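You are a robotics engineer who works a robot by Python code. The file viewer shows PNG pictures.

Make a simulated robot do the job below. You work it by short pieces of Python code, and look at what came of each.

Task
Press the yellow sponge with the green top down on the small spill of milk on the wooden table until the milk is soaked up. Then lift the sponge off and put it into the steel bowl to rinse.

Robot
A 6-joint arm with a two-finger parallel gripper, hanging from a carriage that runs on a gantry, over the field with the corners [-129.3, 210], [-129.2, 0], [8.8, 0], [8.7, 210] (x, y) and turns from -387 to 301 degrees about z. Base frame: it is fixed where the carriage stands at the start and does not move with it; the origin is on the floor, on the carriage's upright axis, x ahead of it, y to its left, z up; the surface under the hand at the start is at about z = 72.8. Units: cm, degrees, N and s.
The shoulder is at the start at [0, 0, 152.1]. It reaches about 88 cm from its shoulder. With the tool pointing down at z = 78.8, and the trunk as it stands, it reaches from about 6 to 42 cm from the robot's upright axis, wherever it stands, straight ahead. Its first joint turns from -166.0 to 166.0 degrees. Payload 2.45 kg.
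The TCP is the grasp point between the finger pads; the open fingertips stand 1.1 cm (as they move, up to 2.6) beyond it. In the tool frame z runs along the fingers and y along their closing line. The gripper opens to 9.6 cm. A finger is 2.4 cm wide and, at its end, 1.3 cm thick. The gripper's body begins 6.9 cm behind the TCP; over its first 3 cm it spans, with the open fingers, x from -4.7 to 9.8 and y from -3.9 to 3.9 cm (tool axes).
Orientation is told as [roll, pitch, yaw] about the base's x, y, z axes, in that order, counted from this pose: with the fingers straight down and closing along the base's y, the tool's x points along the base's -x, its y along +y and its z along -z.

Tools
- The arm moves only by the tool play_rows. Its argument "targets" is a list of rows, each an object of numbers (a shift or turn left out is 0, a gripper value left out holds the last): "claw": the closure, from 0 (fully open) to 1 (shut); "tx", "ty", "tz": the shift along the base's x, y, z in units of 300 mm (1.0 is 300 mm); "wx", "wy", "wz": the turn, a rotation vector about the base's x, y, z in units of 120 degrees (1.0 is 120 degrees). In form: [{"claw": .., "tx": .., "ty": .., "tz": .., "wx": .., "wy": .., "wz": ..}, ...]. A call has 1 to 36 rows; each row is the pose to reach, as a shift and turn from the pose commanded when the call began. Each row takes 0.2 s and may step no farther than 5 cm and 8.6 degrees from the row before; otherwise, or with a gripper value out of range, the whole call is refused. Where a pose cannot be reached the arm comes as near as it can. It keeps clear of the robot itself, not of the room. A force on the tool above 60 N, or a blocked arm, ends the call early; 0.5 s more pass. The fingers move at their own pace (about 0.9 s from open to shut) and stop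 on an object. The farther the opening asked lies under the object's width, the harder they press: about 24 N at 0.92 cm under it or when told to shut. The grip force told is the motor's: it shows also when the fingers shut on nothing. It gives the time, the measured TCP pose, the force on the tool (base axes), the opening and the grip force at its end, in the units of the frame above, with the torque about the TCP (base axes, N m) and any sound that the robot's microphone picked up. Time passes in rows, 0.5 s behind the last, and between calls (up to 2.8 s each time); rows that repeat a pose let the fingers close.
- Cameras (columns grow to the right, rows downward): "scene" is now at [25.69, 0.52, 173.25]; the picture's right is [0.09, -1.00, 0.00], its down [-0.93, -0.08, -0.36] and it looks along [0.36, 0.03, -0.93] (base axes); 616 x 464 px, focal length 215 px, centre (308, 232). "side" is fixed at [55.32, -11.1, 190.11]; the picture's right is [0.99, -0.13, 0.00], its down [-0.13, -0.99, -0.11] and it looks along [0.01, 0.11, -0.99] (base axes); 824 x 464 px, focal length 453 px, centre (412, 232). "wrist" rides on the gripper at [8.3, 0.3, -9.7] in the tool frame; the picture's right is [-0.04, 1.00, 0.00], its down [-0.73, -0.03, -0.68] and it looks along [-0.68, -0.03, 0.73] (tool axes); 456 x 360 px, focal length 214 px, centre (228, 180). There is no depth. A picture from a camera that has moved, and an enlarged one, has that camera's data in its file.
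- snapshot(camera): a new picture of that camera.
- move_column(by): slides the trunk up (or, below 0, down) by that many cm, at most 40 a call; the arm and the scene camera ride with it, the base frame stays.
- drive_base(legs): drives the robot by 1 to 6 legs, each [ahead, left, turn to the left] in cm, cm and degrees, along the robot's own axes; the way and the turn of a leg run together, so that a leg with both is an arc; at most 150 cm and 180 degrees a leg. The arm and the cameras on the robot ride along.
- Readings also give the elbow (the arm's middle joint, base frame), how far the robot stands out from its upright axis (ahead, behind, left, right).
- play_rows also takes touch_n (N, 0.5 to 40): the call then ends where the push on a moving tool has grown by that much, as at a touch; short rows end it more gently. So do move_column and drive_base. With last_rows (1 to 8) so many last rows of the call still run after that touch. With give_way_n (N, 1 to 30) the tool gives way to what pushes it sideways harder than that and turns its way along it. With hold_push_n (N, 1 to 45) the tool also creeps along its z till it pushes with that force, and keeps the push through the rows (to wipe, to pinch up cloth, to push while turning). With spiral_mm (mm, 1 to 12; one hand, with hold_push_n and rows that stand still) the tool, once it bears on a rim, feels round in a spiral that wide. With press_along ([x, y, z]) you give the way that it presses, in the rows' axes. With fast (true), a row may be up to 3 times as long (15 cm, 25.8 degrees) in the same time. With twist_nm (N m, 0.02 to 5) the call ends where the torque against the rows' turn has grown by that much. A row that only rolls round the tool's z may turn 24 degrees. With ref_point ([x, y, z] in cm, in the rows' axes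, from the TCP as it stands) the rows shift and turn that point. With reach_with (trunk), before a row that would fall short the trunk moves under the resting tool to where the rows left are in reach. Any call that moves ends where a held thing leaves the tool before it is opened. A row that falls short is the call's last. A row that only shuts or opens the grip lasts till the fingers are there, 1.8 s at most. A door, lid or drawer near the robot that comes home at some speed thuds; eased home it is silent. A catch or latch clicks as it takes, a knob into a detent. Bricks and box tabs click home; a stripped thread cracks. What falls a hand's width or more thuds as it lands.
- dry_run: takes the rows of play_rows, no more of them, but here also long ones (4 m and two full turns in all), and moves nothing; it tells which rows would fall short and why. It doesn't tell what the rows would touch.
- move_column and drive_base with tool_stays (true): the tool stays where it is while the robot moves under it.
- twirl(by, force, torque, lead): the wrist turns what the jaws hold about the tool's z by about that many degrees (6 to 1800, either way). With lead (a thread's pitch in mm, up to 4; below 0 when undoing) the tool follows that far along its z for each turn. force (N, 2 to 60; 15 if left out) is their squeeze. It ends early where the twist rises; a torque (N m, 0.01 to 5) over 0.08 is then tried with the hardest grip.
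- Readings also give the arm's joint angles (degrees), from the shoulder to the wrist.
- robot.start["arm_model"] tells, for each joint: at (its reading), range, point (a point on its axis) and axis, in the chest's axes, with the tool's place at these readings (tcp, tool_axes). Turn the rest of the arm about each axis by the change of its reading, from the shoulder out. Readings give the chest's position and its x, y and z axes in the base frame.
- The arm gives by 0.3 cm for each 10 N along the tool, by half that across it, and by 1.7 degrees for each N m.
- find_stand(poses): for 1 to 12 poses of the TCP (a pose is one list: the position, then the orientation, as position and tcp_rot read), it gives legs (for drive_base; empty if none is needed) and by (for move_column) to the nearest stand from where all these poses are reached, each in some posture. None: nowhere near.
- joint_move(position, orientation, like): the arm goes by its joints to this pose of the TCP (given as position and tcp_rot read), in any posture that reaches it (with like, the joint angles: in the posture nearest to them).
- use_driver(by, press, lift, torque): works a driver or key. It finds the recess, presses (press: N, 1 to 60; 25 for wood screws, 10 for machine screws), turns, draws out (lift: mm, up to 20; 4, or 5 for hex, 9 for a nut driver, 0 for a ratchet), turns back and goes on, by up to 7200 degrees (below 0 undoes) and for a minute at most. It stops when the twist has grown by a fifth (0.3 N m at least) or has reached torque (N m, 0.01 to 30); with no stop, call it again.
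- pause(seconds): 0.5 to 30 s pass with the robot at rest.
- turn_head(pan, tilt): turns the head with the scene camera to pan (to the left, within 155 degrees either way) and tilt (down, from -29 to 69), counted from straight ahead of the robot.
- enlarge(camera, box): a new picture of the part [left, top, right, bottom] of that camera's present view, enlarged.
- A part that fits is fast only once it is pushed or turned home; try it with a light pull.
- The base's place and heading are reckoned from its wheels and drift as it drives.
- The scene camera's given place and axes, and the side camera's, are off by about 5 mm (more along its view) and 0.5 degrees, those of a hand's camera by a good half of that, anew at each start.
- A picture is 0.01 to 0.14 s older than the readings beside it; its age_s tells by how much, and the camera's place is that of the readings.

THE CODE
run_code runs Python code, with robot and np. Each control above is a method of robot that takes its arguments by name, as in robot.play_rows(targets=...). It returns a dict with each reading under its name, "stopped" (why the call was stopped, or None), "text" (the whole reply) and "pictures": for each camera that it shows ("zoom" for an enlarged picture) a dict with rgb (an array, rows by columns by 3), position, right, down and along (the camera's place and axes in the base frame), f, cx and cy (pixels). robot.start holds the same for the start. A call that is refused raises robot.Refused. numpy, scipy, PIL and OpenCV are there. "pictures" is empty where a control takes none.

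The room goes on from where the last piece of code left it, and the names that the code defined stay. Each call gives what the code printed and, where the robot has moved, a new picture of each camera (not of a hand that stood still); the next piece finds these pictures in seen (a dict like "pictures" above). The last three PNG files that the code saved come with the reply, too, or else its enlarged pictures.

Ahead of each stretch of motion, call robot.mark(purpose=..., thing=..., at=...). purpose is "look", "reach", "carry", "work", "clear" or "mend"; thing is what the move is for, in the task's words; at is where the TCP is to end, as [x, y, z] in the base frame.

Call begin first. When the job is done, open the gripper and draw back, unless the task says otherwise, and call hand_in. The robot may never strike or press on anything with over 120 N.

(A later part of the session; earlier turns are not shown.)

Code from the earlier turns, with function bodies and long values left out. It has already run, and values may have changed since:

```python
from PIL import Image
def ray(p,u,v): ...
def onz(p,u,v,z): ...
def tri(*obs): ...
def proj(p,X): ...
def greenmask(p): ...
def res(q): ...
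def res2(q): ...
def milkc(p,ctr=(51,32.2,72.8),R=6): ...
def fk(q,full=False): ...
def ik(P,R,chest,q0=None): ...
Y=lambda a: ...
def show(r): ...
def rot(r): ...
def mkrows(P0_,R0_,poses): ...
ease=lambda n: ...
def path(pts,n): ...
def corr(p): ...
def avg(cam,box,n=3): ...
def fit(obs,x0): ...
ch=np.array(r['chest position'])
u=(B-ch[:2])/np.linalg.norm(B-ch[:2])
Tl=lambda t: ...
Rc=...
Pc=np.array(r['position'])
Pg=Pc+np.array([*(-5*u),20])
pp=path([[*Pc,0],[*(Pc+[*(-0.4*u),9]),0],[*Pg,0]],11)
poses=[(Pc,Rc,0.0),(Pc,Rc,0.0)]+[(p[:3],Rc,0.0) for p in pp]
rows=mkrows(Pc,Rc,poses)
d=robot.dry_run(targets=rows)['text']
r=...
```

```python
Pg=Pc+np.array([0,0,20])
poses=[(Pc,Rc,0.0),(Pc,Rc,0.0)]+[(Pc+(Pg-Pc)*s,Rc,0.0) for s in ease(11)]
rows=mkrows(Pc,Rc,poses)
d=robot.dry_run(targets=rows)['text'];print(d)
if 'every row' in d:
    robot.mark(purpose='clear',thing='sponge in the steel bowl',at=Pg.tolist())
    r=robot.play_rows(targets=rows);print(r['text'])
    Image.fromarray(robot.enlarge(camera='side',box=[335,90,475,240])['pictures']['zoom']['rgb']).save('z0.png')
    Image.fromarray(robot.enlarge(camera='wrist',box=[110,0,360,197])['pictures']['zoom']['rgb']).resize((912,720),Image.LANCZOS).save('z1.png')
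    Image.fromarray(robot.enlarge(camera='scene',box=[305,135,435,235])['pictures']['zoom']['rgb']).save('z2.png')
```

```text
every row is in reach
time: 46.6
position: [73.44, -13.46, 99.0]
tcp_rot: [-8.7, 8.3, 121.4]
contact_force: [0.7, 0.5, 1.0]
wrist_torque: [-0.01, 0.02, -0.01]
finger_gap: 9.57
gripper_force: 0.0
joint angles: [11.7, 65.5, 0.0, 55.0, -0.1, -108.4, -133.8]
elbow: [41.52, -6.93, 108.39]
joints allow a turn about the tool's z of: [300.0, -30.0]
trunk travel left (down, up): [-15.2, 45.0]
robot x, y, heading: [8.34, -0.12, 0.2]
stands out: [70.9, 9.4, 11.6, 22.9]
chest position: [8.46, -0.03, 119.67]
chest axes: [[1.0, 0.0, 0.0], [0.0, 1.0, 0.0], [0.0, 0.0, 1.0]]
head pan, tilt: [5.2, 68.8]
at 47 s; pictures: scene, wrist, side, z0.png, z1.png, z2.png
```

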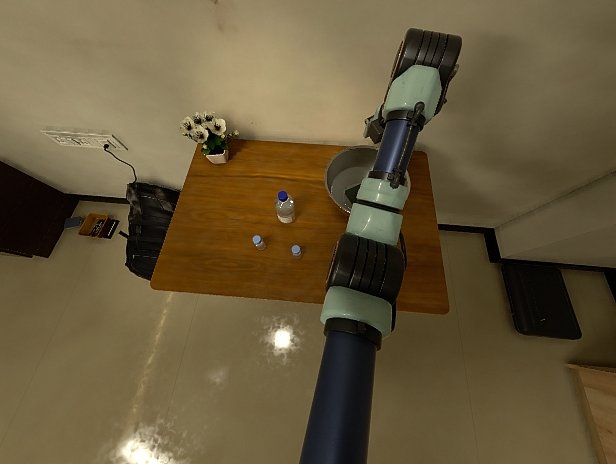

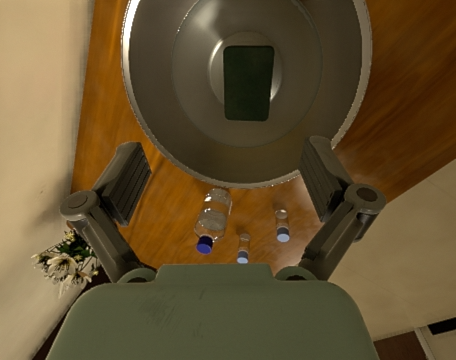

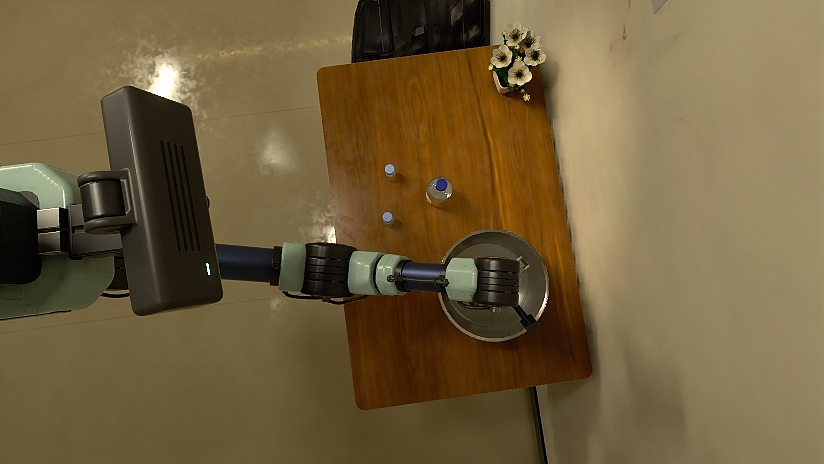

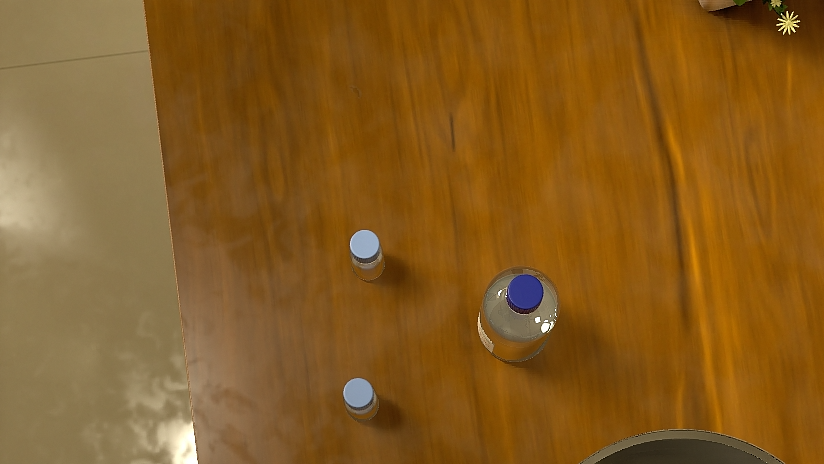

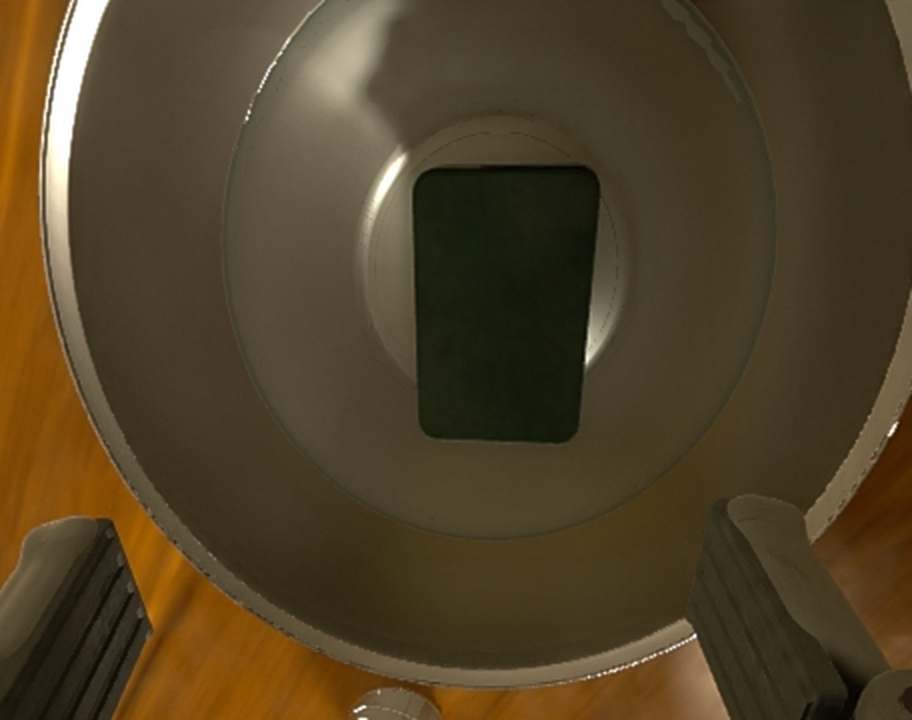

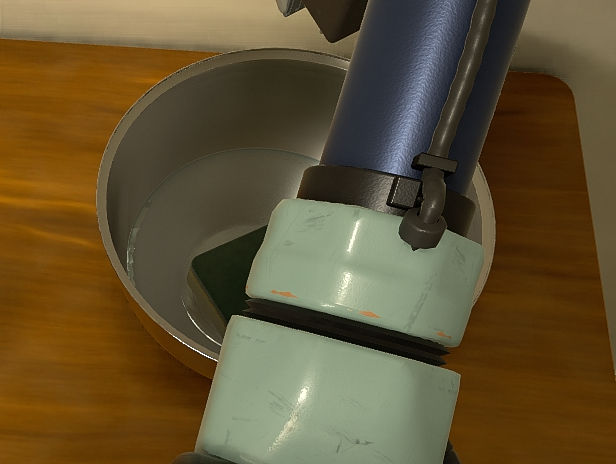

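Request:
hand_in()

```text
Handed in.
```

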